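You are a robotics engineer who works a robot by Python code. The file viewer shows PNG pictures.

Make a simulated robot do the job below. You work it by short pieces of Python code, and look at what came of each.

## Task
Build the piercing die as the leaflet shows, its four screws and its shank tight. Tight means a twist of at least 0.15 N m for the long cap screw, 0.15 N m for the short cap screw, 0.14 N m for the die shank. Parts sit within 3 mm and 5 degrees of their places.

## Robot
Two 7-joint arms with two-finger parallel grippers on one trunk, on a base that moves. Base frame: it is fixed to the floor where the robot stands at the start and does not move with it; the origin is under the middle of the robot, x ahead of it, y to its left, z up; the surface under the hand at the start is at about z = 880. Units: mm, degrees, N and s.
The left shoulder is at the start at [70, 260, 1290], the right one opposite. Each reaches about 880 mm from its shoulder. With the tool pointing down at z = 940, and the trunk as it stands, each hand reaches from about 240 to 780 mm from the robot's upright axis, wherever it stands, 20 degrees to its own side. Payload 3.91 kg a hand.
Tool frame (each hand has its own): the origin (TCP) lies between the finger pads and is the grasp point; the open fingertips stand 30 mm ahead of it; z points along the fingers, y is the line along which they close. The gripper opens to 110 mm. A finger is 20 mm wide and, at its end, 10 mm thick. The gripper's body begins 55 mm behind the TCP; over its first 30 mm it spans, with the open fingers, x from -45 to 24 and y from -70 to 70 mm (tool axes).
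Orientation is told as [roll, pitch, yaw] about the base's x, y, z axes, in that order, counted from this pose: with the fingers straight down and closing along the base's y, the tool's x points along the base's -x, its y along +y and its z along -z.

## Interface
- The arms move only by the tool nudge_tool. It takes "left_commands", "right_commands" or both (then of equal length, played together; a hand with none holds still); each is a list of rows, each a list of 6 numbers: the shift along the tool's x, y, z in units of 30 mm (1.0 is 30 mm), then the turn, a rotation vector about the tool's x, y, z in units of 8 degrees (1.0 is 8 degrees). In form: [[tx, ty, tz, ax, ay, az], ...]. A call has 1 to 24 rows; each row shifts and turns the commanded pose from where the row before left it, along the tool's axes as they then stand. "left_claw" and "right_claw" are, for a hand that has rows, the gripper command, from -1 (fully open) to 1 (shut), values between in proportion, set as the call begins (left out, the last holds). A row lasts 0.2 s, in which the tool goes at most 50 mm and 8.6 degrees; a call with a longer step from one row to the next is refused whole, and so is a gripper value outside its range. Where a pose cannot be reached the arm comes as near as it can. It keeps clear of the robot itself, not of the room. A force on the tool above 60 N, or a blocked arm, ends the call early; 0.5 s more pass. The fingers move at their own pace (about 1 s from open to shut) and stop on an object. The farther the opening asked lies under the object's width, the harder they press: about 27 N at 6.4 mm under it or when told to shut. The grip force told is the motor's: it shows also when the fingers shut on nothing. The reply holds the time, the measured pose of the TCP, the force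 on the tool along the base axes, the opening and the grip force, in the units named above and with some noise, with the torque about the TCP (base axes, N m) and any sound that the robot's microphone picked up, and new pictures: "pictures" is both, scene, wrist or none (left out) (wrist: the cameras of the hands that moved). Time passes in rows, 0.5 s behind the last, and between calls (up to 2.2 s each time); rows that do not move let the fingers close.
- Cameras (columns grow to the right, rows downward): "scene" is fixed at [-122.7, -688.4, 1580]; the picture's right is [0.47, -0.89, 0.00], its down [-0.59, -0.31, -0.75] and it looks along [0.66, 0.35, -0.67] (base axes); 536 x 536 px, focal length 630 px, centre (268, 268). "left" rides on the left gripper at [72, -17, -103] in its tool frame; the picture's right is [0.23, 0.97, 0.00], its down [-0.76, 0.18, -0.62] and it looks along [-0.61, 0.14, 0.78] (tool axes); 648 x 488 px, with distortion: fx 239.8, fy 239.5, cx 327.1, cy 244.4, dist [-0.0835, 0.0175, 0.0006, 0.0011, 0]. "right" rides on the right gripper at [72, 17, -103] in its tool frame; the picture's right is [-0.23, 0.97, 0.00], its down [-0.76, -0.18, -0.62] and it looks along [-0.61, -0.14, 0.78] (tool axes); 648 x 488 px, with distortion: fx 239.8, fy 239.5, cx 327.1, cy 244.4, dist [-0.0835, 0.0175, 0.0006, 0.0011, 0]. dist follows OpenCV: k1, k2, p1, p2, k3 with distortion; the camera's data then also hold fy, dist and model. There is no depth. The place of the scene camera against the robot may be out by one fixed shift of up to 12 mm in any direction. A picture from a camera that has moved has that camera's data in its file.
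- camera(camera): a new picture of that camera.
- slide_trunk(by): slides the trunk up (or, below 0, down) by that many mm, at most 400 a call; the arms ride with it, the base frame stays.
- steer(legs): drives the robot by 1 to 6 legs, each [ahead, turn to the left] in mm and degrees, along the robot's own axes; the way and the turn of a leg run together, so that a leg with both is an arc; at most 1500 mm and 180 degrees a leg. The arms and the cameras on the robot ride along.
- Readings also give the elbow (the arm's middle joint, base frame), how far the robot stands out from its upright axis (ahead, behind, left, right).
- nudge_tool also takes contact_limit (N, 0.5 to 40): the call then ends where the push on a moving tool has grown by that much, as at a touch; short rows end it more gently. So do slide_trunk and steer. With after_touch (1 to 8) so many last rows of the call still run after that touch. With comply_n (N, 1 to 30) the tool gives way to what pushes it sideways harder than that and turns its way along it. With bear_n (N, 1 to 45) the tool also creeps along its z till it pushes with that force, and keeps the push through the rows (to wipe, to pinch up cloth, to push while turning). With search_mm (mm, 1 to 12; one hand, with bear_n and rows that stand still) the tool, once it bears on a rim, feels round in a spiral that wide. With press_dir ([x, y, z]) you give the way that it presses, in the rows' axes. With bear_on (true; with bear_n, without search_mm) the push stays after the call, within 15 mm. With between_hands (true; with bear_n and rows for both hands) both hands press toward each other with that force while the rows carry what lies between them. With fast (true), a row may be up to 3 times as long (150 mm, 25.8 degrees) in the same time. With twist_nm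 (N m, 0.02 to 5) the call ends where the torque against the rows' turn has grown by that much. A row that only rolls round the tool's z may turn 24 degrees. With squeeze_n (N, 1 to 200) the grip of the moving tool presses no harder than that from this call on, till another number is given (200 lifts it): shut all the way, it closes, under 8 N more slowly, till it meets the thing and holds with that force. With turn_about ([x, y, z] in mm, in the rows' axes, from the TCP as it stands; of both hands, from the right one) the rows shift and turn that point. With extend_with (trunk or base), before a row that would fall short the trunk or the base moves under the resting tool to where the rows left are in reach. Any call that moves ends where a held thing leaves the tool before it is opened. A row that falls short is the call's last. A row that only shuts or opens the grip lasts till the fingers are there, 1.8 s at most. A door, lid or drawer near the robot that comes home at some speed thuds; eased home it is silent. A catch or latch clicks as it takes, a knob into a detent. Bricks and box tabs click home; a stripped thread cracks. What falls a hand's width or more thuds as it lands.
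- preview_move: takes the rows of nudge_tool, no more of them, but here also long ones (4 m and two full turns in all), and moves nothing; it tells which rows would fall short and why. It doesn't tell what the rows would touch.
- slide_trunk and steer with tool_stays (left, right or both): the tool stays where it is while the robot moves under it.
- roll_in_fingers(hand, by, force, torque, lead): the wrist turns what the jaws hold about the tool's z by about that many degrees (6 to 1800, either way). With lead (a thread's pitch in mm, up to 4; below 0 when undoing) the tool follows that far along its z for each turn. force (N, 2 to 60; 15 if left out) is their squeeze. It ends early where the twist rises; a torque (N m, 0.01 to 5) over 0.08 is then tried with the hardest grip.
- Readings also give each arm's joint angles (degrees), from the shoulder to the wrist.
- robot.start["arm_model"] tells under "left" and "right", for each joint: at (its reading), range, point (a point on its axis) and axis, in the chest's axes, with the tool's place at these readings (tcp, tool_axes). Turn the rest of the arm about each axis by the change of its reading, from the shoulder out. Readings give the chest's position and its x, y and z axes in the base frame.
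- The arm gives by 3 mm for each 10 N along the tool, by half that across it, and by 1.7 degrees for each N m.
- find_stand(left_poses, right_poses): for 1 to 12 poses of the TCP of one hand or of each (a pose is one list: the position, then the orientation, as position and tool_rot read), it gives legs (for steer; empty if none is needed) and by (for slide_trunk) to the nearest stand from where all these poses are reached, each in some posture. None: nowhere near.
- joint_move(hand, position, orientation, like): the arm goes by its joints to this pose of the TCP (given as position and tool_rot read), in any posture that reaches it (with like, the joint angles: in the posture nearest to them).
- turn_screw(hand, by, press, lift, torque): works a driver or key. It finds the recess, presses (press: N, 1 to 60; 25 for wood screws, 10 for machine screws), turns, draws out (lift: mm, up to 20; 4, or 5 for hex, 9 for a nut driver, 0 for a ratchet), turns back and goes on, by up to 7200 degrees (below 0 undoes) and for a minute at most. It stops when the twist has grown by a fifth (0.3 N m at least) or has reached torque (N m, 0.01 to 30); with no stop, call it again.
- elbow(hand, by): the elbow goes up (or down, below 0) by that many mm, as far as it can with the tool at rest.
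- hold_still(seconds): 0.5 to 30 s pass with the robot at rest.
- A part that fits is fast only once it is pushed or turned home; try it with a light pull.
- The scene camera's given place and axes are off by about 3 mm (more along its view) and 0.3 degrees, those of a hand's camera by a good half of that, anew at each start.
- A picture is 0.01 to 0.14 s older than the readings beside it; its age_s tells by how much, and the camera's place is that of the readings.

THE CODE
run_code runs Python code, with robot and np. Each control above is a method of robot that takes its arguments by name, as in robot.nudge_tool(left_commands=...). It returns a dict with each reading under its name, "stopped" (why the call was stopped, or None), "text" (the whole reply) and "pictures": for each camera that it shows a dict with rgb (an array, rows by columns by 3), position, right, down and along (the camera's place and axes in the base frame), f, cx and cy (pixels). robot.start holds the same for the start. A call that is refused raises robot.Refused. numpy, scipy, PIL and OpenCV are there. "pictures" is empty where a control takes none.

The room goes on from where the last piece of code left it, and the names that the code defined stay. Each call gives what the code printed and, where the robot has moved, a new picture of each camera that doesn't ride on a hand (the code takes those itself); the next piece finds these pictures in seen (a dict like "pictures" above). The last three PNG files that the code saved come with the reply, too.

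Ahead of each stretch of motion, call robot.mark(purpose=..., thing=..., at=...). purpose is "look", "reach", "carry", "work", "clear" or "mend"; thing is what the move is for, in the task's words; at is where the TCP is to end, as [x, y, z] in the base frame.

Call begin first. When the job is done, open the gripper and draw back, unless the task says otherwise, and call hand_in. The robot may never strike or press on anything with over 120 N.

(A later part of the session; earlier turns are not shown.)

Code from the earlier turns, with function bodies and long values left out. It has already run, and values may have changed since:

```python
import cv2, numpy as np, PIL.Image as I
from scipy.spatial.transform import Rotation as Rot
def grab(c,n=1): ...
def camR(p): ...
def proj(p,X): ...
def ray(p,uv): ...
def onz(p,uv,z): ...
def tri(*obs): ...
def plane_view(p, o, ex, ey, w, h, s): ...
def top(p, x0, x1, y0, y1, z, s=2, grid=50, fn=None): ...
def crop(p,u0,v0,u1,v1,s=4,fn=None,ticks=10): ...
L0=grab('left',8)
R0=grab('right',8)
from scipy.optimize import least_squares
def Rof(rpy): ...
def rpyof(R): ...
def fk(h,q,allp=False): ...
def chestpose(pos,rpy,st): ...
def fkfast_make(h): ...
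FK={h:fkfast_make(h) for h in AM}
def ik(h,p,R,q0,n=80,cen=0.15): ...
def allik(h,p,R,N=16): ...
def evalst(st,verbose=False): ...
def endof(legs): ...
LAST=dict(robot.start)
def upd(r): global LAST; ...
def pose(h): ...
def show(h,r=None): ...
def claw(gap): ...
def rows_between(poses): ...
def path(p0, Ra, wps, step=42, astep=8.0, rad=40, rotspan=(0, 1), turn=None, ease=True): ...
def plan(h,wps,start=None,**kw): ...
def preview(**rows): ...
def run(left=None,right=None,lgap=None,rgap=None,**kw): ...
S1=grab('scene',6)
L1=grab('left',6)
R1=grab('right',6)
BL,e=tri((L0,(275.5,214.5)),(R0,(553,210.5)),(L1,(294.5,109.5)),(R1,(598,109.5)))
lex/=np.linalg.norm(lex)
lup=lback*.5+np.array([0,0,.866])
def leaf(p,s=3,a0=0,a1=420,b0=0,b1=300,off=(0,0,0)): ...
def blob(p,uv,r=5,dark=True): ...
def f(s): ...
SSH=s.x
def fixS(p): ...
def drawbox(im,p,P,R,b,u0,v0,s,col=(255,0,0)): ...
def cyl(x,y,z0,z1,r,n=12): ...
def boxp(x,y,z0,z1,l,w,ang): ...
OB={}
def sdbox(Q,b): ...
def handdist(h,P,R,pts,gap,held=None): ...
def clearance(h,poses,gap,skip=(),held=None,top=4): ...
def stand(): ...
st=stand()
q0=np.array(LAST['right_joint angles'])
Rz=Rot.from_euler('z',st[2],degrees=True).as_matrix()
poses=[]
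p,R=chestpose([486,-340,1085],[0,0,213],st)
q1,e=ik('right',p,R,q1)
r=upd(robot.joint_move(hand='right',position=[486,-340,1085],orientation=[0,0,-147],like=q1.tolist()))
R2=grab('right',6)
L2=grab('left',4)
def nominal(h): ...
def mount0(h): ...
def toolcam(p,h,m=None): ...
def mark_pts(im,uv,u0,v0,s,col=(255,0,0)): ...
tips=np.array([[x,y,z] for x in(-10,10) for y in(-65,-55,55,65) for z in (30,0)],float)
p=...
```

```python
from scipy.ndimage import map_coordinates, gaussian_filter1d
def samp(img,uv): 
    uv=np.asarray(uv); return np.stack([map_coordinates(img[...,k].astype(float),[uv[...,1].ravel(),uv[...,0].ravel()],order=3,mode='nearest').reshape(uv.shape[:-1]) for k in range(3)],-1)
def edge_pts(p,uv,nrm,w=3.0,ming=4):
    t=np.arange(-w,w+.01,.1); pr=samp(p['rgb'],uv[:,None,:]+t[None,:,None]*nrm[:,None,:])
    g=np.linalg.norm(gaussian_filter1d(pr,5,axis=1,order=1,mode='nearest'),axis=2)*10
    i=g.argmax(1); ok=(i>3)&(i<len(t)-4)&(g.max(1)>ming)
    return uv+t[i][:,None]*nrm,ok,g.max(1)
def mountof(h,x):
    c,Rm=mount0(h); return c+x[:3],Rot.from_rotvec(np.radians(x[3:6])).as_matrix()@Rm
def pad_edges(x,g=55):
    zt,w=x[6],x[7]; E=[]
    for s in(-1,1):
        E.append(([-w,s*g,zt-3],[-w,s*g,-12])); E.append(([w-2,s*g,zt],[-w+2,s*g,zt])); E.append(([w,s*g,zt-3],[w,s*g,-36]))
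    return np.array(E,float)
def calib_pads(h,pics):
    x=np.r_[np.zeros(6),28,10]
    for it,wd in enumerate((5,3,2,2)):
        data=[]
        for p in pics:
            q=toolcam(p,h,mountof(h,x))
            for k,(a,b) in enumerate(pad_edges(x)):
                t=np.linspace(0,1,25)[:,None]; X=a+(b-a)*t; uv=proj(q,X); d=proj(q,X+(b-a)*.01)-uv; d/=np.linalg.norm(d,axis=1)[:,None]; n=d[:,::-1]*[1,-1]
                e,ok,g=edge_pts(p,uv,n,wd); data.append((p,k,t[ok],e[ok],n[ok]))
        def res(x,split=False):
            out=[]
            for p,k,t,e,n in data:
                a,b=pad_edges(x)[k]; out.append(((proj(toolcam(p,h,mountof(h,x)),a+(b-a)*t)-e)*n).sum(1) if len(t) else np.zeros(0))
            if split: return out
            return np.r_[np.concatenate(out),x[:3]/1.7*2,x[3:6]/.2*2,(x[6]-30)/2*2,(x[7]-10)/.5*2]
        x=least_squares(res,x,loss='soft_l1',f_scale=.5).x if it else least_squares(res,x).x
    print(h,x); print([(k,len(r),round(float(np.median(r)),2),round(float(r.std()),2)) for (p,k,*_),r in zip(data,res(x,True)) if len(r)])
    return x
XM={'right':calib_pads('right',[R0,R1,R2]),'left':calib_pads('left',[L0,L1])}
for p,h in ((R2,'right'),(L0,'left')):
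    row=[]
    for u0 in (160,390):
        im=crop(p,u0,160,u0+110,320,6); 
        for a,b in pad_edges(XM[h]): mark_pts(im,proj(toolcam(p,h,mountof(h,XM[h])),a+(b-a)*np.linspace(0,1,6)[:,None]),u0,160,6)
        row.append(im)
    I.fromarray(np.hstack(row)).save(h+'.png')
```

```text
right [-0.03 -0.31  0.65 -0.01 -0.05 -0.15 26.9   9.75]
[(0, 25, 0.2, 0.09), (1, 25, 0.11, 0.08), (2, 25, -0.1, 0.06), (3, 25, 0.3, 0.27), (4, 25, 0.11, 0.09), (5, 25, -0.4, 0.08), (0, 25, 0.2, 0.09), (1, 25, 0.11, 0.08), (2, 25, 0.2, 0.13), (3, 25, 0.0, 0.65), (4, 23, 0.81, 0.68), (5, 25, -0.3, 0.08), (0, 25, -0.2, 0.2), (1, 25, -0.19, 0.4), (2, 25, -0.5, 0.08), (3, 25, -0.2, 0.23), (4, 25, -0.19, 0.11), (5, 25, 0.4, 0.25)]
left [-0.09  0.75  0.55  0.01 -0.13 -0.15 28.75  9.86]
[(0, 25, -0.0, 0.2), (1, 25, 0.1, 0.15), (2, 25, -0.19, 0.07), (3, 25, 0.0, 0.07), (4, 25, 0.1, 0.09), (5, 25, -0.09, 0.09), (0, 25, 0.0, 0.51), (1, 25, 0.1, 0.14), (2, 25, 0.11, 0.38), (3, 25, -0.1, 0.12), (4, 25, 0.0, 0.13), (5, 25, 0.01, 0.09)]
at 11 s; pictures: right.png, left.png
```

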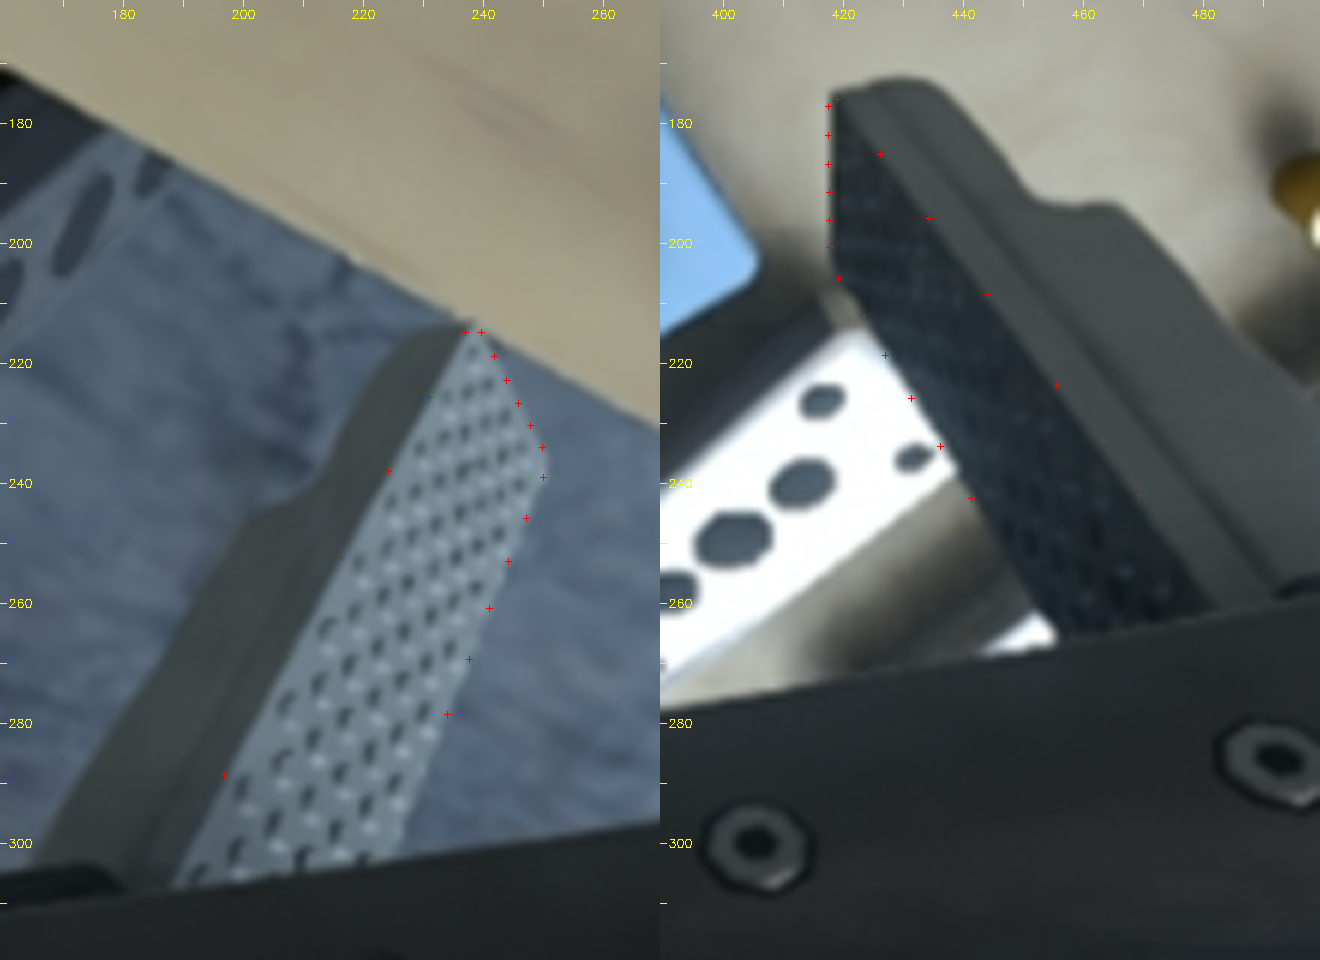

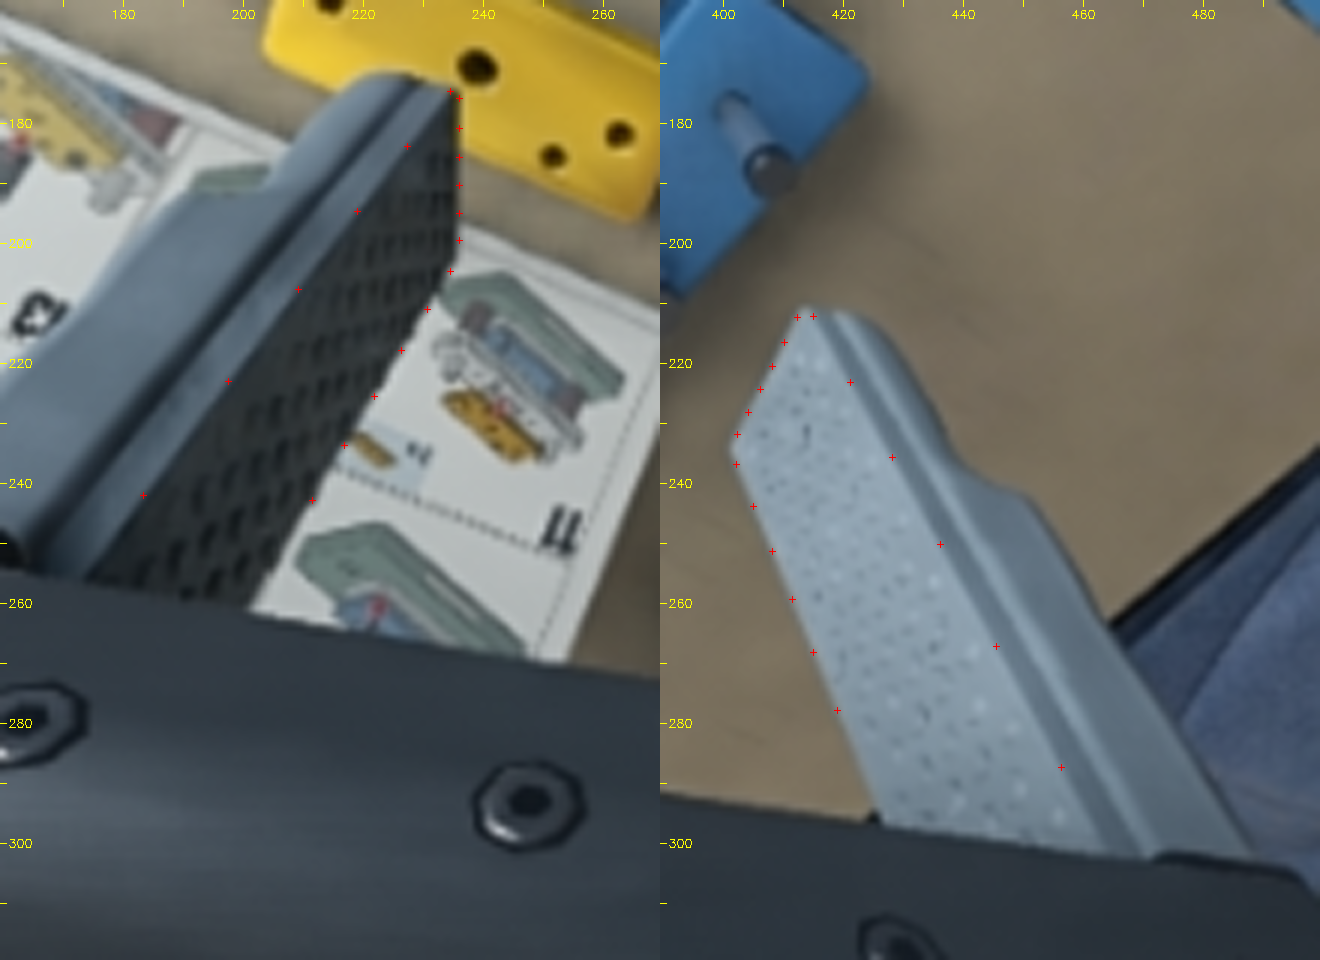

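```python
for h in XM: XM[h][2]+=29-XM[h][6]; XM[h][6]=29
def toolpose(p,h=None):
    h=h or p['name']; p=p.get('raw',p); c,Rm=mount0(h); R=camR(p).T@Rm
    return p['position']-R@np.array([72.07,16.77*(1 if h=='right' else -1),-103]),R
def fix(p,h=None):
    h=h or p['name']; raw=p.get('raw',p)
    if h=='scene': return fixS(raw)
    P,R=toolpose(raw,h); c,Rm=mountof(h,XM[h]); q=dict(raw); q['raw']=raw; q['position']=P+R@c; q['right'],q['down'],q['along']=Rm@R.T; q['P']=P;q['R']=R; return q
def tcam(p): h=p['name']; return toolcam(p,h,mountof(h,XM[h]))
R0,R1,R2,L0,L1,L2=[fix(p) for p in (R0,R1,R2,L0,L1,L2)]
for p in (R0,R1,R2,L0,L1,L2): print(p['P'],rpyof(p['R']))
crop(R2,170,0,420,280,4,'a.png'); crop(R2,350,0,648,290,3,'b.png')
def T(name,*o,r=None):
    o=[(p,blob(p,uv,r) if r else uv) for p,uv in o]; X,e=tri(*o); print(name,X,e); return X
T('scrA',(R0,(333.7,105.7)),(R1,(279.3,30.7)),(R2,(379.3,212)))
T('scrB',(R0,(367,118.7)),(R1,(321.7,35.5)),(R2,(355.3,181.7)))
T('dowA',(R0,(400.3,133.3)),(R1,(363.3,40.5)),(R2,(327.5,149.3)))
T('dowB',(R0,(430.5,145.5)),(R1,(405,46.7)),(R2,(292.5,104)))
T('pilA',(R0,(487,179)),(R1,(479.5,50.5)),(R2,(205,43.5)),(L0,(44,95)))
T('die c',(R0,(272,71.3)),(R1,(210,16.5)),(R2,(402.3,249)),r=9)
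T('strip1',(R0,(319.7,226.5)),(R1,(311.3,189)),(R2,(548,33.5)),r=None)
T('base pr',(L0,(258.3,82)),(R0,(584,97.5)),(R2,(25,17)))
T('yellow c',(L0,(238.5,170.3)),(R0,(531,184.5)),(L1,(238.3,49.3)),(R1,(557,76.5)),r=6)
```

```text
[ 450.8  -442.9  1211.76] [ 0.01  0.03 -0.04]
[ 556.08 -422.23 1212.01] [ -0.06   0.01 -12.88]
[ 485.18 -340.29 1083.95] [  -0.21    0.25 -147.28]
[ 531.02   58.74 1206.33] [-0.03 -0.03  0.02]
[ 744.23   47.92 1205.68] [ -0.1    0.07 -12.96]
[ 744.66   47.71 1206.1 ] [ -0.08   0.06 -12.92]
scrA [ 432.14 -428.06  925.71] [0.06, 0.07, 0.13]
scrB [ 460.03 -383.35  927.51] [0.69, 0.73, 0.57]
dowA [ 487.6  -339.91  941.55] [0.44, 0.68, 0.52]
dowB [ 515.35 -295.76  941.68] [0.43, 0.83, 0.5]
pilA [ 543.64 -250.4  1025.42] [0.58, 0.83, 0.9, 2.22]
die c [ 370.97 -504.54  897.58] [0.57, 1.2, 0.85]
strip1 [ 654.59 -505.2   892.7 ] [1.2, 1.92, 0.9]
base pr [501.45 -47.06 907.65] [1.39, 1.47, 0.69]
yellow c [651.85 -76.16 889.18] [1.49, 1.04, 0.23, 0.65]
at 11 s; pictures: a.png, b.png
```

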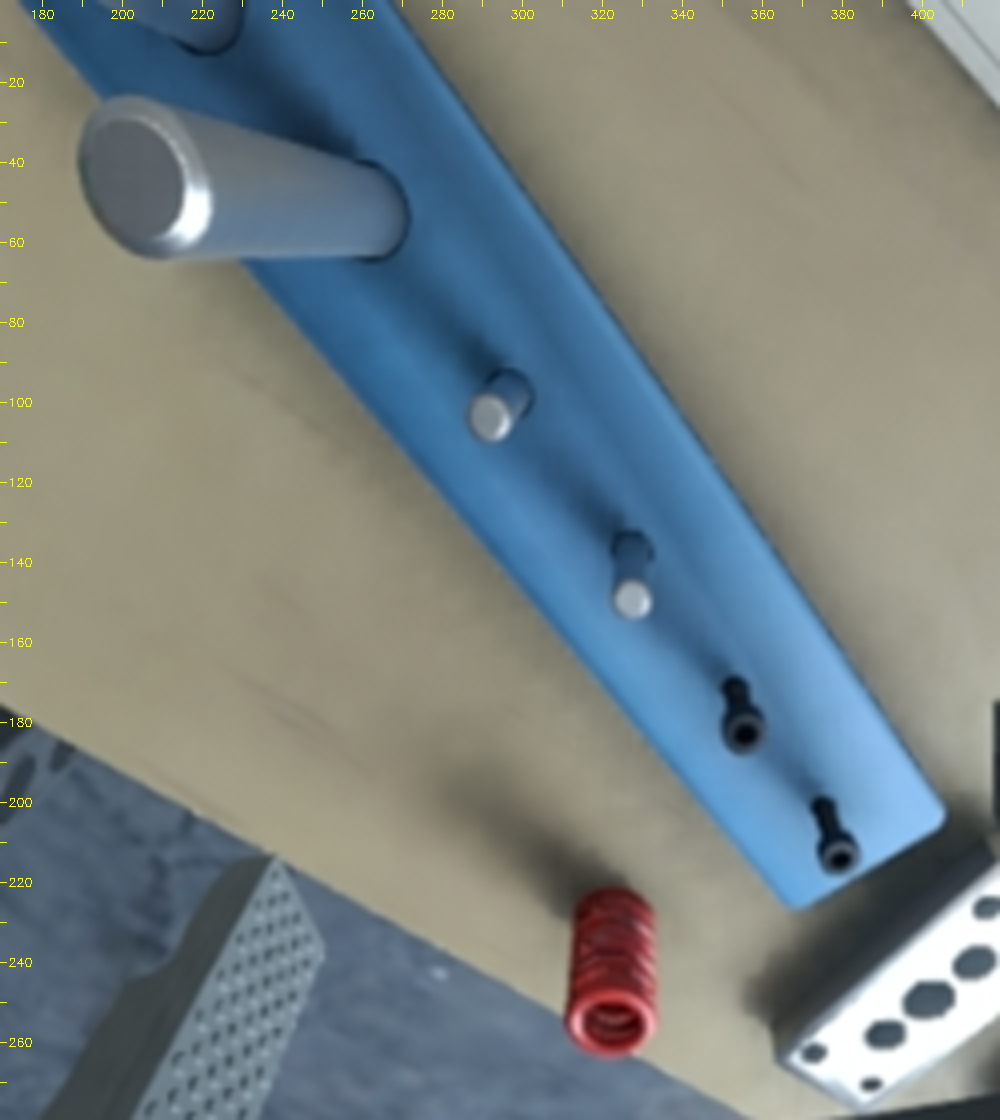

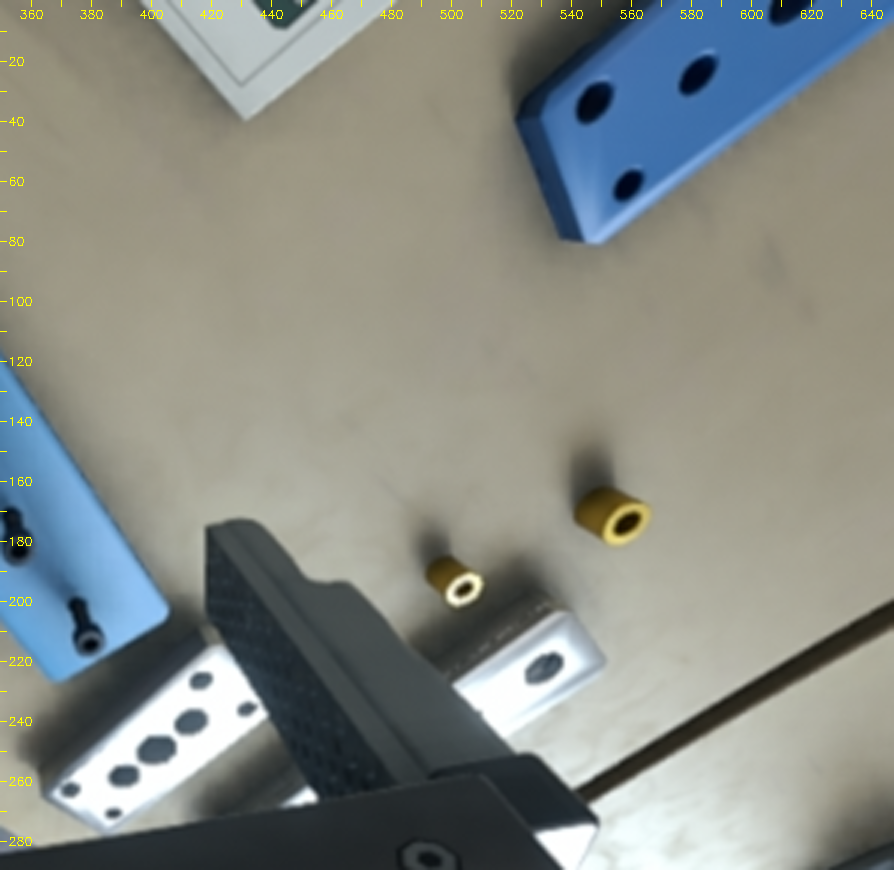

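```python
CMD={'right':(np.array([486,-340,1085.]),Rof([0,0,-147])),'left':(L2['P'].copy(),Rof([0,0,-12.9]))}
def applyrows(PR,rows):
    P,R=PR
    for r in rows:
        P=P+R@np.array(r[:3])*30; R=R@Rot.from_rotvec(np.array(r[3:])*8,degrees=True).as_matrix()
    return P,R
def look(h,n=4):
    p=fix(grab(h,n)); return p
def report(h,p=None):
    p=p or fix(grab(h,1)); P,R=pose(h)
    print(' cam-pose',p['P'],rpyof(p['R']),'| reading-cmd',P-CMD[h][0],Rot.from_matrix(R@CMD[h][1].T).as_rotvec(degrees=True),'| cam-cmd',p['P']-CMD[h][0],Rot.from_matrix(p['R']@CMD[h][1].T).as_rotvec(degrees=True))
def go(h,wps,gap=None,check=None,skip=(),held=None,dry=False,extra=0,nk={},**kw):
    ps=path(*CMD[h],wps,**kw); rows=rows_between(ps)+[[0.]*6]*extra
    if dry:
        clearance(h,ps,check or gap or LAST[h+'_finger_gap'],skip,held)
        if len(rows)<=24: preview(**{h:rows})
        else: preview(**{h:rows_between(ps[::2]+([ps[-1]] if len(ps)%2==0 else []))})
        return ps
    r=run(**{h:rows,h[0]+'gap':gap},**nk)
    if r['stopped']: print('STOPPED',r['stopped']); CMD[h]=pose(h)
    else: CMD[h]=applyrows(CMD[h],rows)
    return r
def grip(h,gap,n=1,**kw):
    r=run(**{h:[[0.]*6]*n,h[0]+'gap':gap},**kw); return r
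X=onz(R2,(327.7,149.2),941.5);print(X, [onz(R2,(327.5,137.3),z) for z in (892,896,900)])
tg=np.array([X[0],X[1],951.5])+(CMD['right'][0]-R2['P'])
go('right',[(tg,Rof([0,0,-147]))],gap=28,dry=True,skip=['dowA'])
robot.mark(purpose='reach',thing='dowel pin',at=tg.tolist())
go('right',[(tg,Rof([0,0,-147]))],gap=28,step=30)
R3=look('right');report('right',R3)
crop(R3,230,100,430,300,5,'a.png')
```

```text
[ 487.23 -339.9   941.5 ] [array([ 486.42, -339.91,  892.  ]), array([ 487.35, -339.59,  896.  ]), array([ 488.28, -339.26,  900.  ])]
clearance [(31.9, 'scrB', 'tip', 4), (32.3, 'dowB', 'fing', 5), (42.8, 'pilA', 'cam', 5), (78.0, 'pilB', 'cam', 5)]
5 rows: every row is in reach
right t 12.2 pos [489.3, -339.8, 952.6] rot [0.0, -0.3, -147.0] F [0.2, -0.4, -0.4] T [0.01, 0.01, -0.04] gap 27.9 0.0 q [100, 59, -123, 130, -68, -11, -69] stop None
 cam-pose [ 487.08 -340.51  951.43] [  -0.01   -0.18 -147.13] | reading-cmd [ 1.25 -0.19  0.05] [-0.16  0.25  0.  ] | cam-cmd [-0.97 -0.89 -1.12] [-0.09  0.16 -0.13]
at 12 s; pictures: scene, a.png
```

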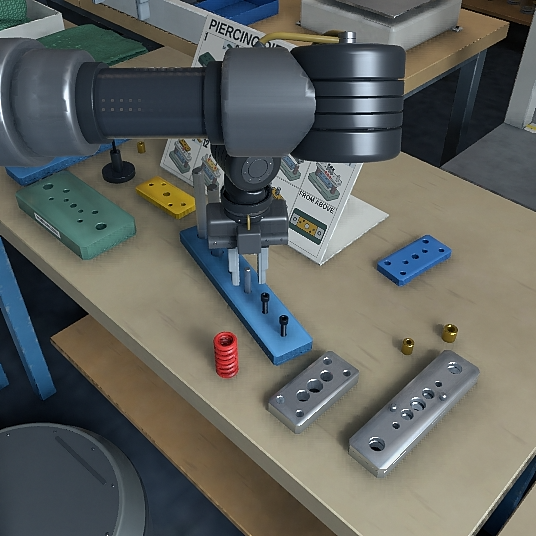

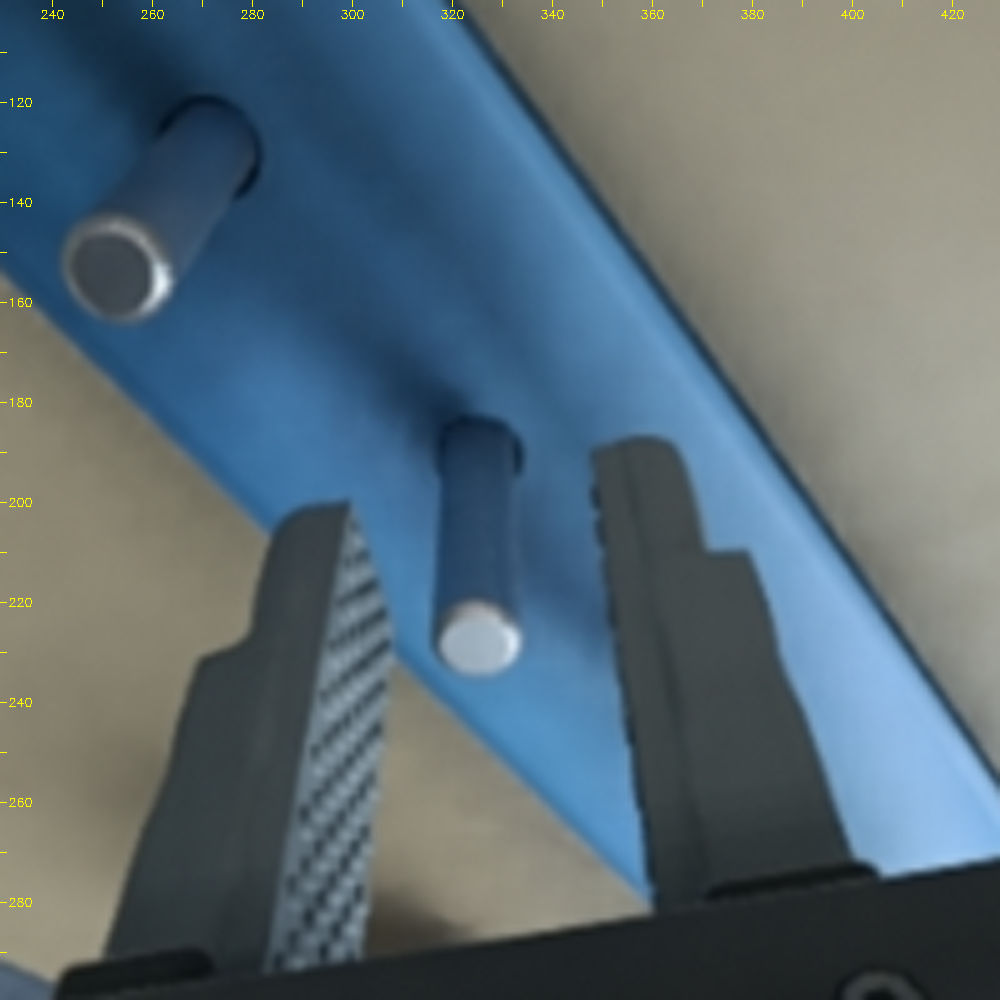

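```python
def rays(p,uv):
    uv=np.atleast_2d(uv); x=(uv[:,0]-p['cx'])/p['f']; y=(uv[:,1]-p['cy'])/p.get('fy',p['f'])
    if 'dist' in p:
        k1,k2,p1,p2,k3=p['dist']; x0,y0=x.copy(),y.copy()
        for i in range(30):
            r2=x*x+y*y; f=1+k1*r2+k2*r2*r2+k3*r2**3
            x,y=(x0-2*p1*x*y-p2*(r2+2*x*x))/f,(y0-p1*(r2+2*y*y)-2*p2*x*y)/f
    return np.stack([x,y,np.ones_like(x)],1)@camR(p)
def onzs(p,uv,z):
    d=rays(p,uv); return p['position']+d*((z-p['position'][2])/d[:,2])[:,None]
FITS=[]
def circ(p,c,z,r,w=2.5,fixr=False,arc=None,it=3,ming=3,sign=0):
    # arc=(mid,half): degrees, 0 = the side toward the camera
    c=np.array(c[:2],float); a0=np.arctan2(*(p['position'][:2]-c)[::-1])
    a=a0+np.radians(np.arange(0,360,6) if arc is None else np.linspace(arc[0]-arc[1],arc[0]+arc[1],50))
    D=np.stack([np.cos(a),np.sin(a),0*a],1)
    for k in range(it):
        X=np.r_[c,z]+r*D; uv=proj(p,X); tn=proj(p,X+.05*np.stack([-D[:,1],D[:,0],0*a],1))-uv; n=tn[:,::-1]*[1,-1]; n/=np.linalg.norm(n,axis=1)[:,None]
        n*=np.sign(((proj(p,X+.05*D)-uv)*n).sum(1))[:,None]
        ww=w if k==0 else min(w,1.8)
        if sign:
            t=np.arange(-ww,ww+.01,.1); pr=samp(p['rgb'],uv[:,None,:]+t[None,:,None]*n[:,None,:]).mean(2)
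            g=gaussian_filter1d(pr,5,axis=1,order=1,mode='nearest')*10*sign; i=g.argmax(1); ok=(i>3)&(i<len(t)-4)&(g.max(1)>ming/1.7); e=uv+t[i][:,None]*n
        else: e,ok,g=edge_pts(p,uv,n,ww,ming)
        if ok.sum()<6: return None
        Q=onzs(p,e[ok],z)[:,:2]
        s=least_squares(lambda x:np.linalg.norm(Q-x[:2],axis=1)-(r if fixr else x[2]),np.r_[c,r],loss='cauchy',f_scale=.15)
        c=s.x[:2]; r=r if fixr else s.x[2]
    FITS.append((p,np.r_[c,z],r,e[ok]))
    return np.array([c[0],c[1],z,r,np.median(np.abs(s.fun)),ok.sum()])
def ring(c,r,n=36):
    a=np.arange(n)*2*np.pi/n; return np.array(c[:3],float)+r*np.stack([np.cos(a),np.sin(a),0*a],1)
def dots(im,uv,u0,v0,s,col=(255,0,0),rad=1):
    for a in (np.array(uv).reshape(-1,2)-[u0-.5,v0-.5])*s: cv2.circle(im,(int(round(a[0])),int(round(a[1]))),rad,col,-1)
def showfits(p,box,s,fn='a.png',extra=None,gamma=1):
    im=crop(p,*box,s)
    if gamma!=1: im=((im/255.)**gamma*255).astype(np.uint8)
    for q,c,r,e in FITS:
        if q['rgb'] is p['rgb']: dots(im,proj(q,ring(c,r,24)),box[0],box[1],s); dots(im,proj(q,c),box[0],box[1],s,(0,255,0),2)
    if extra is not None: dots(im,extra,box[0],box[1],s,(0,255,255))
    I.fromarray(im).save(fn)
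def pix(p,f): return proj(p,f[:3])
a=circ(R3,onz(R3,(325.5,228.5),941),941,4.3); b=circ(R2,onz(R2,(327.7,149.2),941),941,4.3); print(a,b,tri((R3,pix(R3,a)),(R2,pix(R2,b))))
a2=circ(R3,onz(R3,(252.5,154),941),941,4.2); b2=circ(R2,onz(R2,(292.5,104),941),941,4.3); print(a2,b2,tri((R3,pix(R3,a2)),(R2,pix(R2,b2))))
hA=circ(R3,onz(R3,(325.5,190),895),895,5.7,arc=(0,110),sign=1);hB=circ(R3,onz(R3,(271,130),895),895,5.7,arc=(0,110),sign=1);print(hA,hB)
hB2=circ(R2,onz(R2,(297,98),895),895,5.7,arc=(0,110),sign=1);print(hB2,tri((R3,pix(R3,hB)),(R2,pix(R2,hB2))))
print('tool frame',R3['R'].T@(a[:3]-R3['P']),R3['R'].T@(hA[:3]-R3['P']))
showfits(R3,(230,100,370,250),7)
```

```text
[ 484.25 -340.72  941.      4.32    0.06   60.  ] [ 486.86 -340.25  941.      4.29    0.15   60.  ] (array([ 488.61, -339.41,  947.53]), [0.2, 0.2])
[ 512.2  -294.93  941.      3.73    0.05   60.  ] [ 514.84 -296.05  941.      4.42    0.09   60.  ] (array([ 516.63, -296.95,  951.96]), [0.01, 0.01])
[ 484.51 -340.28  895.      6.41    0.07   50.  ] [ 512.7  -295.29  895.      6.5     0.06   50.  ]
[ 513.94 -295.16  895.      7.08    0.09   49.  ] (array([ 514.85, -295.95,  902.26]), [0.29, 0.29])
tool frame [-2.46 -1.36 10.44] [-1.85 -1.58 56.44]
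at 12 s; pictures: a.png
```

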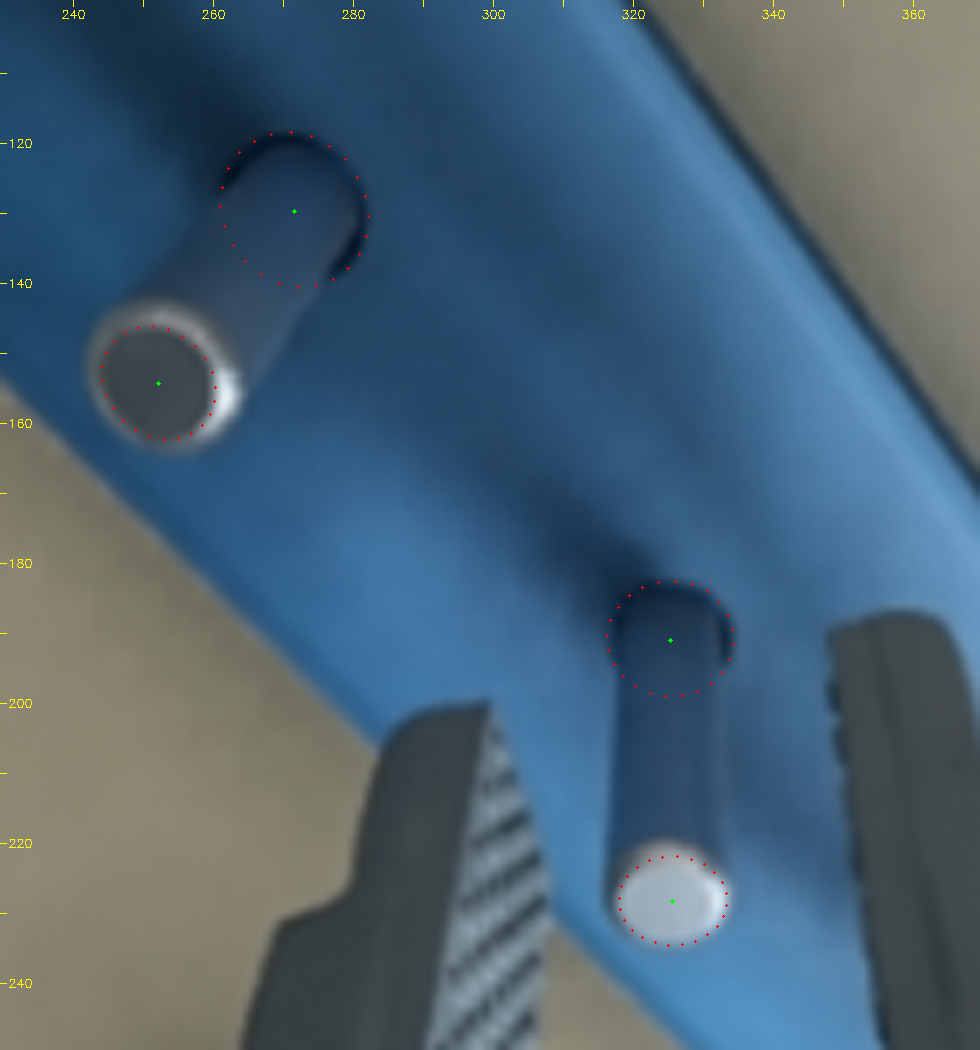

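```python
FE={}
def addf(n,p,uv,z,r,sign=1): FE[n]=dict(X=onz(p,uv,z),r=r,sign=sign)
for n,uv,r in [('d1',(258.7,31.3),4.5),('d2',(282.3,31.3),5.5),('d3',(271,52.3),8),('d4',(272,71.3),10),('d5',(272.3,89),8),('d6',(262.7,104.7),4.5),('d7',(283.3,104),5.5)]: addf(n,R0,uv,900,r)
for n,uv,r in [('s1',(294.7,190.3),4.5),('s2',(311.3,189),5.5),('s3',(304,201),4.5),('s4',(304.8,211),6),('s5',(305.5,220.5),4.5),('s6',(299.3,229.7),4.5),('s7',(314,228.3),5.5)]: addf(n,R1,uv,892,r)
for n,uv,r in [('h1',(192.3,57),9),('h2',(198,87.3),4),('h3',(201,104),7),('h4',(203.5,119.3),9),('h5',(206.5,134.3),7),('h6',(209,148.3),4),('h7',(213,169.3),9)]: addf(n,R0,uv,900,r)
for n,uv,r in [('bPR',(258.3,82),9.5),('bFR',(287,85.3),4.5),('bRR',(279.8,107.3),5.5),('bsR',(296.6,104.3),4.5),('bC',(310.3,112.3),6),('bsL',(323.6,120.3),4.5),('bFL',(341.6,118.5),4.5),('bRL',(332.2,137.8),5.5),('bPL',(356.5,140),9.5)]: addf(n,L0,uv,910,r)
for n,uv,r in [('y1',(205.3,40),4.5),('y2',(217.3,28.5),4),('y3',(238.3,49.3),6),('y4',(270.3,59),4.5),('y5',(257.7,69),4)]: addf(n,L1,uv,890,r)
addf('dowA',R2,(327.7,149.2),943,4.2,0);addf('dowB',R2,(292.5,104),943,4.2,0)
addf('scrA',R2,(379.3,213),928,3,1);addf('scrB',R2,(355.3,182.3),928,3,1)
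addf('pilA',R2,(202,42.5),1026,7,0);FE['pilB']=dict(X=np.array([571,-207,1026.]),r=7,sign=0)
addf('buS',R1,(224.5,136.5),898,4,1);addf('buB',R1,(223.3,174.5),898,5.5,1)
VIEWS={'R0':R0,'R1':R1,'R2':R2,'R3':R3,'L0':L0,'L1':L1,'S1':fixS(S1)}
vis={'R0':'d s h bPR bFR bRR bsR bC y dow scr pil bu','R1':'d4 d5 d6 d7 s h y dow scr pil bu','R2':'d1 d2 d3 d4 d5 d6 d7 s1 s2 s3 h7 bPR dow scr pilA bu','R3':'dow','L0':'bP bF bR bs bC y dowB pil','L1':'y','S1':'d s bP bF bR bs bC y pil dow'}
def visible(v,n): return any((n==t) or (n.startswith(t) and (len(t)>1 or n[1].isdigit())) for t in vis[v].split())
def gather(w):
    OBS=[]
    for v,p in VIEWS.items():
        for n,f in FE.items():
            if not visible(v,n): continue
            X=f['X']
            if v=='R3': X=(a if n=='dowA' else a2)[:3]
            uv=proj(p,X)
            if f['sign']==1 and v!='R3':
                rp=f['r']*p['f']/np.linalg.norm(X-p['position']); uv=blob(p,uv,rp*1.35+2.5); X=onz(p,uv,X[2])
            c=circ(p,X,X[2],f['r'],w=w,sign=f['sign'])
            if c is not None and c[5]>35 and c[4]<.5: OBS.append((v,n,pix(p,c),c[3],c[4]))
    return OBS
def viewof(v,xv,xm):
    p=VIEWS[v]; raw=p.get('raw',p); h=raw['name']; dR=Rot.from_rotvec(np.radians(xv[3:])).as_matrix(); q=dict(raw)
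    if h=='scene':
        q['position']=np.array([-122.7,-688.4,1580])+xv[:3]; q['right'],q['down'],q['along']=camR(S1)@dR.T; return q
    P,R=toolpose(raw); P=P+xv[:3]; R=dR@R; c,Rm=mountof(h,xm[h]); q['raw']=raw; q['position']=P+R@c; q['right'],q['down'],q['along']=Rm@R.T; q['P']=P;q['R']=R; return q
XM0={h:XM[h].copy() for h in XM}
def BA(OBS,sp=.6,sr=.05):
    vs=list(VIEWS); fs=[n for n in FE if sum(o[1]==n for o in OBS)>=2]; OBS=[o for o in OBS if o[1] in fs]
    idx={v:[(fs.index(o[1]),o[2]) for o in OBS if o[0]==v] for v in vs}
    nv=len(vs)
    def un(x): return x[:6*nv].reshape(-1,6),{'left':XM0['left'][:6]+x[6*nv:6*nv+6],'right':XM0['right'][:6]+x[6*nv+6:6*nv+12]},x[6*nv+12:].reshape(-1,3)
    def res(x,sp_=False):
        xv,xm,X=un(x); out=[]
        for i,v in enumerate(vs):
            if idx[v]: out.append((proj(viewof(v,xv[i],xm),X[[k for k,_ in idx[v]]])-np.array([u for _,u in idx[v]])).ravel()/.25)
        if sp_: return out
        for i,v in enumerate(vs): out.append(xv[i]/([10]*3+[.3]*3 if v[0]=='S' else [sp]*3+[sr]*3))
        out.append(x[6*nv:6*nv+12]/np.tile([.5,.5,1.2,.12,.12,.12],2))
        return np.concatenate(out)
    x0=np.r_[np.zeros(6*nv+12),np.concatenate([FE[n]['X'] for n in fs])]
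    for i,v in enumerate(vs):
        if v[0]=='S': x0[6*i:6*i+3]=SSH
    s=least_squares(res,x0,loss='soft_l1',max_nfev=40); xv,xm,X=un(s.x)
    for n,x in zip(fs,X): FE[n]['X']=x
    for i,(v,r) in enumerate(zip(vs,res(s.x,True))): print(v,xv[i],'rms px',round(float(np.sqrt(np.mean(r**2))*.25),2),len(r)//2)
    print({h:xm[h]-XM0[h][:6] for h in xm})
    return xv,xm
OBS=gather(2.5); xv,xm=BA(OBS)
for n,f in FE.items(): print(n,f['X'],[(o[0],round(float(o[3]),1)) for o in OBS if o[1]==n])
```

```text
R0 [ 0.39  0.4  -0.18  0.02 -0.01  0.  ] rms px 0.25 36
R1 [-0.75 -0.07  0.3  -0.02  0.01 -0.09] rms px 0.24 29
R2 [ 0.17 -0.07  0.7   0.02  0.02  0.11] rms px 0.12 14
R3 [ 0.98 -0.03 -1.6  -0.    0.   -0.01] rms px 0.1 2
L0 [-1.37 -0.06 -0.09  0.01  0.01 -0.02] rms px 0.07 16
L1 [-0.01 -0.11  0.11 -0.01  0.    0.  ] rms px 0.06 5
S1 [10.17  2.94 -5.66 -0.34  0.33 -0.17] rms px 1.47 28
{'left': array([ 0.55, -0.12, -0.08, -0.1 ,  0.06, -0.07]), 'right': array([0.9 , 0.82, 0.01, 0.11, 0.11, 0.08])}
d1 [ 321.98 -505.88  897.83] [('R0', 4.8), ('R2', 3.9), ('S1', 4.6)]
d2 [ 331.55 -472.86  912.79] [('R0', 5.4), ('S1', 5.4)]
d3 [ 348.99 -497.67  898.24] [('R0', 8.3), ('R2', 8.0)]
d4 [ 370.79 -504.71  898.26] [('R0', 10.2), ('R1', 10.5), ('R2', 10.1)]
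d5 [ 392.69 -511.87  898.11] [('R0', 8.3), ('R1', 8.4), ('R2', 8.2), ('S1', 8.2)]
d6 [ 409.73 -534.17  898.33] [('R0', 4.6), ('R1', 4.9), ('S1', 4.5)]
d7 [ 416.42 -502.62  898.23] [('R0', 5.2), ('R1', 5.5), ('R2', 5.3), ('S1', 5.2)]
s1 [ 643.26 -535.6   892.12] [('R0', 3.5), ('R1', 3.7), ('R2', 4.5), ('S1', 4.1)]
s2 [ 655.2  -506.13  891.04] [('R0', 4.3), ('R1', 4.3), ('R2', 5.2), ('S1', 4.8)]
s3 [ 671.   -530.86  891.86] [('R0', 3.4), ('R1', 3.8), ('R2', 4.5), ('S1', 4.3)]
s4 [ 691.67 -540.53  892.19] [('R0', 4.7), ('R1', 5.3), ('S1', 5.7)]
s5 [ 712.28 -550.04  892.34] [('R0', 3.6), ('R1', 3.8), ('S1', 4.1)]
s6 [ 726.22 -574.3   892.86] [('R0', 3.7), ('R1', 3.6), ('S1', 4.2)]
s7 [ 737.45 -543.84  892.1 ] [('R0', 4.2), ('R1', 4.5), ('S1', 4.9)]
h1 [ 324.88 -607.69  900.9 ] [('R0', 9.3), ('R1', 9.4)]
h2 [ 360.79 -619.76  900.05] [('R0', 4.2), ('R1', 4.3)]
h3 [ 382.58 -626.87  900.36] [('R0', 7.7), ('R1', 7.7)]
h4 [ 404.36 -634.09  900.42] [('R0', 9.5), ('R1', 9.6)]
h5 [ 426.15 -641.18  900.13] [('R0', 7.7), ('R1', 7.6)]
h6 [ 447.99 -648.61  900.01] [('R0', 3.9), ('R1', 4.1)]
h7 [ 484.1  -660.58  900.05] [('R0', 9.0), ('R1', 9.2), ('R2', 9.2)]
bPR [500.46 -47.36 907.02] [('R0', 8.8), ('R2', 8.8), ('L0', 9.1), ('S1', 8.9)]
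bFR [496.12  -6.45 907.41] [('R0', 4.0), ('L0', 4.2), ('S1', 3.4)]
bRR [527.61 -12.72 907.29] [('R0', 4.8), ('L0', 5.1), ('S1', 4.8)]
bsR [518.22  11.54 907.55] [('R0', 4.0), ('L0', 4.0), ('S1', 4.1)]
bC [524.77  33.49 907.62] [('R0', 5.4), ('L0', 5.6), ('S1', 5.7)]
bsL [531.44  55.54 907.8 ] [('L0', 3.9), ('S1', 4.1)]
bFL [522.67  81.91 907.27] [('L0', 4.1), ('S1', 3.6)]
bRL [553.76  74.66 906.77] [('L0', 4.8), ('S1', 4.8)]
bPL [548.87 113.71 906.9 ] [('L0', 8.9), ('S1', 8.7)]
y1 [ 637.9  -121.01  889.14] [('R1', 4.2), ('L0', 4.0), ('L1', 4.5), ('S1', 4.6)]
y2 [ 625.82 -100.84  888.68] [('R0', 3.8), ('R1', 4.2), ('L0', 3.9), ('L1', 4.4), ('S1', 5.7)]
y3 [650.49 -76.67 889.18] [('R0', 5.7), ('R1', 6.0), ('L0', 5.9), ('L1', 6.2), ('S1', 6.4)]
y4 [663.13 -32.52 888.96] [('R0', 3.9), ('R1', 4.2), ('L0', 4.2), ('L1', 4.4), ('S1', 4.0)]
y5 [675.1  -52.71 888.89] [('R0', 3.8), ('R1', 3.9), ('L0', 3.9), ('L1', 4.2), ('S1', 3.7)]
dowA [ 487.72 -340.14  941.98] [('R0', 4.7), ('R1', 4.7), ('R2', 4.3), ('R3', 4.3), ('S1', 2.0)]
dowB [ 515.38 -295.62  942.6 ] [('R0', 5.3), ('R1', 4.6), ('R2', 4.4), ('R3', 3.7), ('S1', 1.9)]
scrA [ 432.27 -428.68  931.84] [('R0', 6.4), ('R1', 4.4)]
scrB [ 460.9  -383.01  927.32] [('R0', 4.7), ('R1', 4.2), ('R2', 6.3)]
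pilA [ 542.87 -250.02 1028.56] [('R0', 7.2), ('R1', 6.5), ('R2', 7.1), ('L0', 6.9)]
pilB [ 570.57 -206.73 1028.08] [('R0', 6.5), ('R1', 8.9), ('L0', 7.1)]
buS [ 504.46 -586.79  898.  ] []
buB [ 556.03 -632.84  898.  ] [('R2', 5.4)]
at 12 s; pictures: none, as the robot has not moved
```

```python
robot.mark(purpose='reach',thing='dowel pin',at=CMD['right'][0].tolist())
grip('right',0)
R4=look('right');report('right',R4)
for i in range(3): print(grab('right')['position'])
crop(R4,250,150,400,290,6,'a.png')
k1,e=tri((L0,(284,227)),(L1,(302.5,28)),(fixS(S1),(105.3,104)));print(k1,e)
k2,e=tri((L0,(315,268)),(L1,(360.5,107)),(fixS(S1),(101.5,83)));print(k2,e)
crop(L1,280,0,400,130,7,'b.png')
for hole in ([527.6,-12.7],[553.8,74.7]):
    print([(yaw,round(handdist('right',np.array(hole+[950]),Rof([0,0,yaw]),OB['key'],20)[0])) for yaw in range(210,360,15)])
```

```text
right t 13.0 pos [489.2, -339.7, 952.5] rot [-0.1, -0.2, -147.0] F [-0.9, 0.4, -0.4] T [0.05, -0.03, -0.05] gap 8.6 26.8 q [100, 59, -123, 130, -68, -11, -69] stop None
 cam-pose [ 486.97 -340.38  951.31] [  -0.08   -0.15 -147.11] | reading-cmd [ 1.15 -0.09 -0.05] [-0.03  0.22 -0.  ] | cam-cmd [-1.08 -0.77 -1.24] [-0.02  0.17 -0.11]
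[ 556.9 -315.3 1054.1]
[ 556.9 -315.3 1054.1]
[ 556.9 -315.3 1054.1]
[ 645.46   28.05 1049.6 ] [0.97, 0.1, 0.97]
[ 705.32   81.77 1052.35] [0.37, 1.26, 1.16]
[(210, -2), (225, 1), (240, 19), (255, 37), (270, 29), (285, 32), (300, 32), (315, 25), (330, 21), (345, 37)]
[(210, 11), (225, 13), (240, 14), (255, 9), (270, 3), (285, 10), (300, 23), (315, 38), (330, 39), (345, 34)]
at 13 s; pictures: scene, a.png, b.png
```

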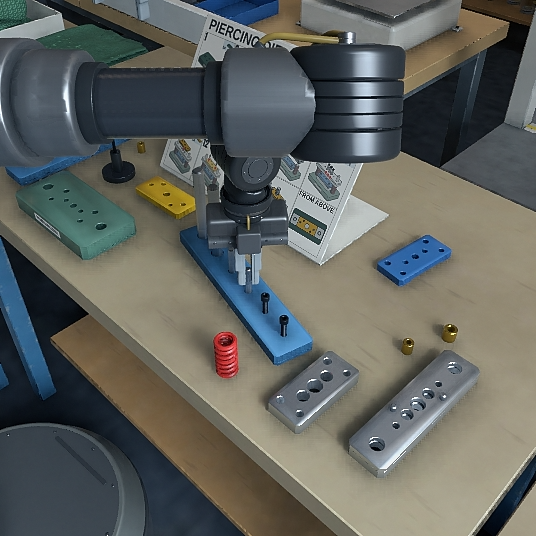

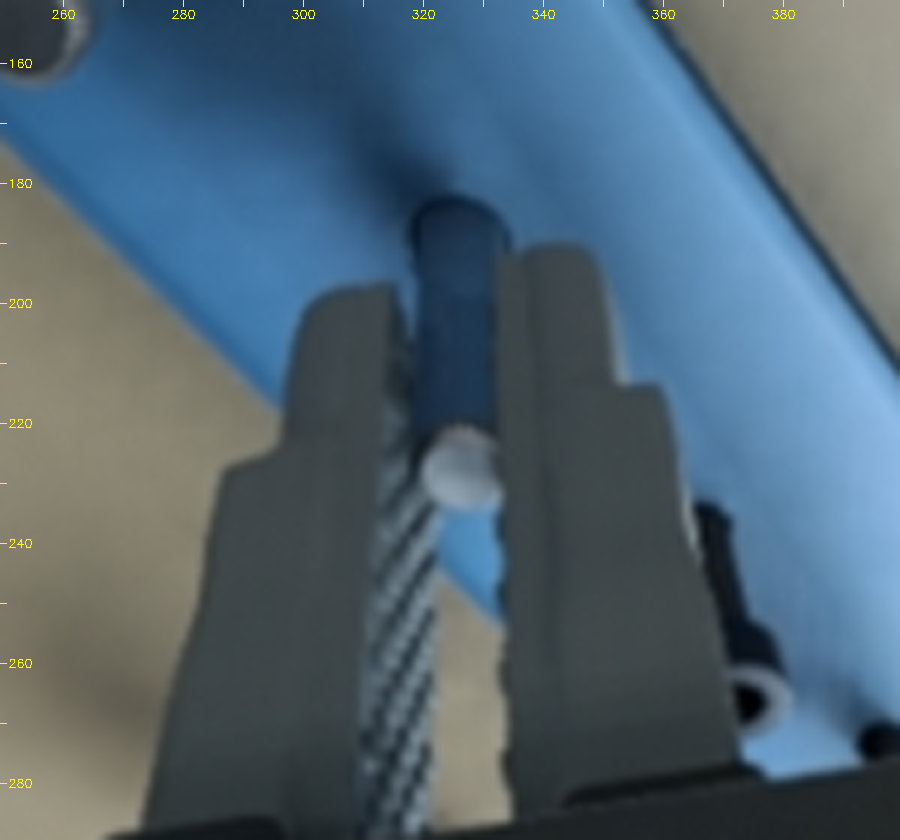

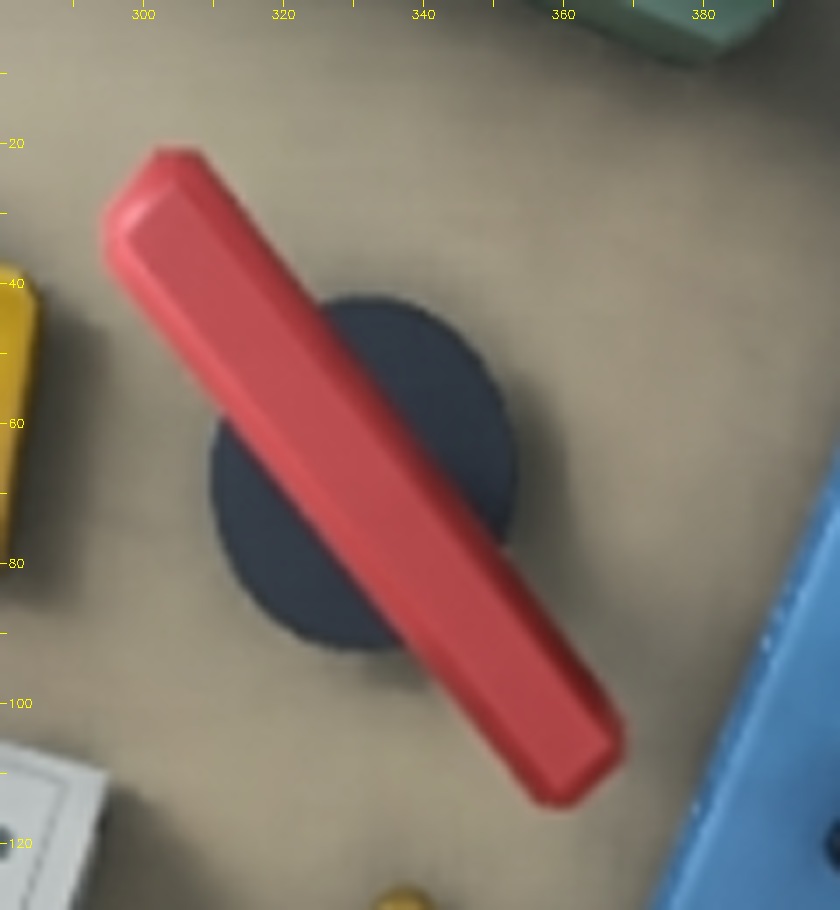

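```python
OB['key']=np.vstack([boxp(675.4,55,1036,1054,88,15,42),cyl(675.4,55,880,1040,4),cyl(675.4,55,880,935,11),cyl(675.4,55,880,892,32)])
del OB['dowA']
for hole in ([527.6,-12.7],[553.8,74.7]):
    print([(yaw,round(handdist('right',np.array(hole+[950]),Rof([0,0,yaw]),OB['key'],20)[0])) for yaw in range(210,360,15)])
P0=CMD['right'][0]
wps=[P0+[0,0,75],[465,-215,1035],[527.6,-12.7,1030],([527.6,-12.7,1000],Rof([0,0,254]))]
ps=go('right',wps,dry=True,held=[-5,5,-5,5,8,70],rotspan=(.2,.9))
wps=[P0+[0,0,75],[465,-215,1035],[553.8,74.7,1030],([553.8,74.7,950],Rof([0,0,300]))]
ps=go('right',wps,dry=True,held=[-5,5,-5,5,8,70],rotspan=(.2,.8))
```

```text
[(210, 13), (225, 16), (240, 32), (255, 51), (270, 44), (285, 48), (300, 47), (315, 39), (330, 37), (345, 50)]
[(210, 27), (225, 20), (240, 24), (255, 22), (270, 14), (285, 17), (300, 30), (315, 45), (330, 49), (345, 47)]
clearance [(28.9, 'dowB', 'held', 2), (32.7, 'scrB', 'tip', 0), (42.2, 'pilA', 'fing', 4), (52.0, 'key', 'body', 12)]
12 rows: right hand would fall short: row 4, 5 (row 4: joint 3, 4 at its end (1 is at the shoulder); short by 11.0 mm and 1.0 degrees; another posture of the arm reaches the last pose; with extend_with the robot looks for a place from which the rows are in reach)
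clearance [(27.3, 'key', 'body', 15), (28.6, 'dowB', 'held', 2), (32.7, 'scrB', 'tip', 0), (42.4, 'pilA', 'fing', 4)]
18 rows: right hand would fall short: row 4, 5, 6 (row 4: joint 3, 4 at its end (1 is at the shoulder); short by 7.0 mm and 1.0 degrees; another posture of the arm reaches the last pose; with extend_with the robot looks for a place from which the rows are in reach)
at 13 s; pictures: scene
```

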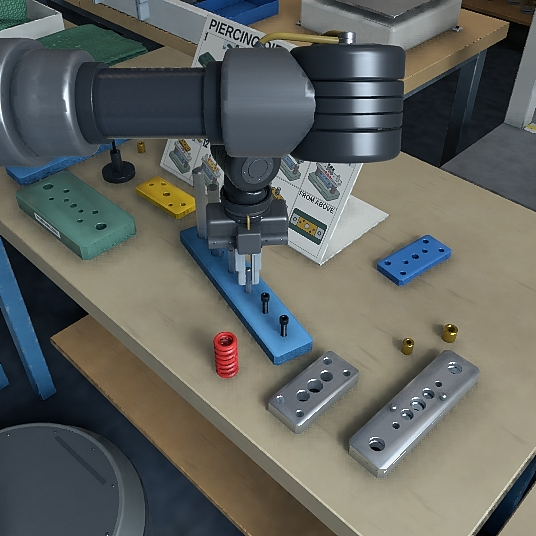

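```python
for x,z in ((485,1020),(495,1025)):
    wps=[P0+[0,0,z-952],[x,-225,z],[527.6,-12.7,z],([527.6,-12.7,1000],Rof([0,0,254]))]
    ps=go('right',wps,dry=True,held=[-5,5,-5,5,8,70],rotspan=(.35,.95))
```

```text
clearance [(18.6, 'dowB', 'held', 2), (28.2, 'pilA', 'fing', 4), (32.7, 'scrB', 'tip', 0), (47.0, 'pilB', 'body', 5)]
11 rows: every row is in reach
clearance [(18.5, 'dowB', 'held', 3), (20.6, 'pilA', 'fing', 4), (32.7, 'scrB', 'tip', 0), (41.3, 'pilB', 'fing', 5)]
12 rows: every row is in reach
at 13 s; pictures: scene
```

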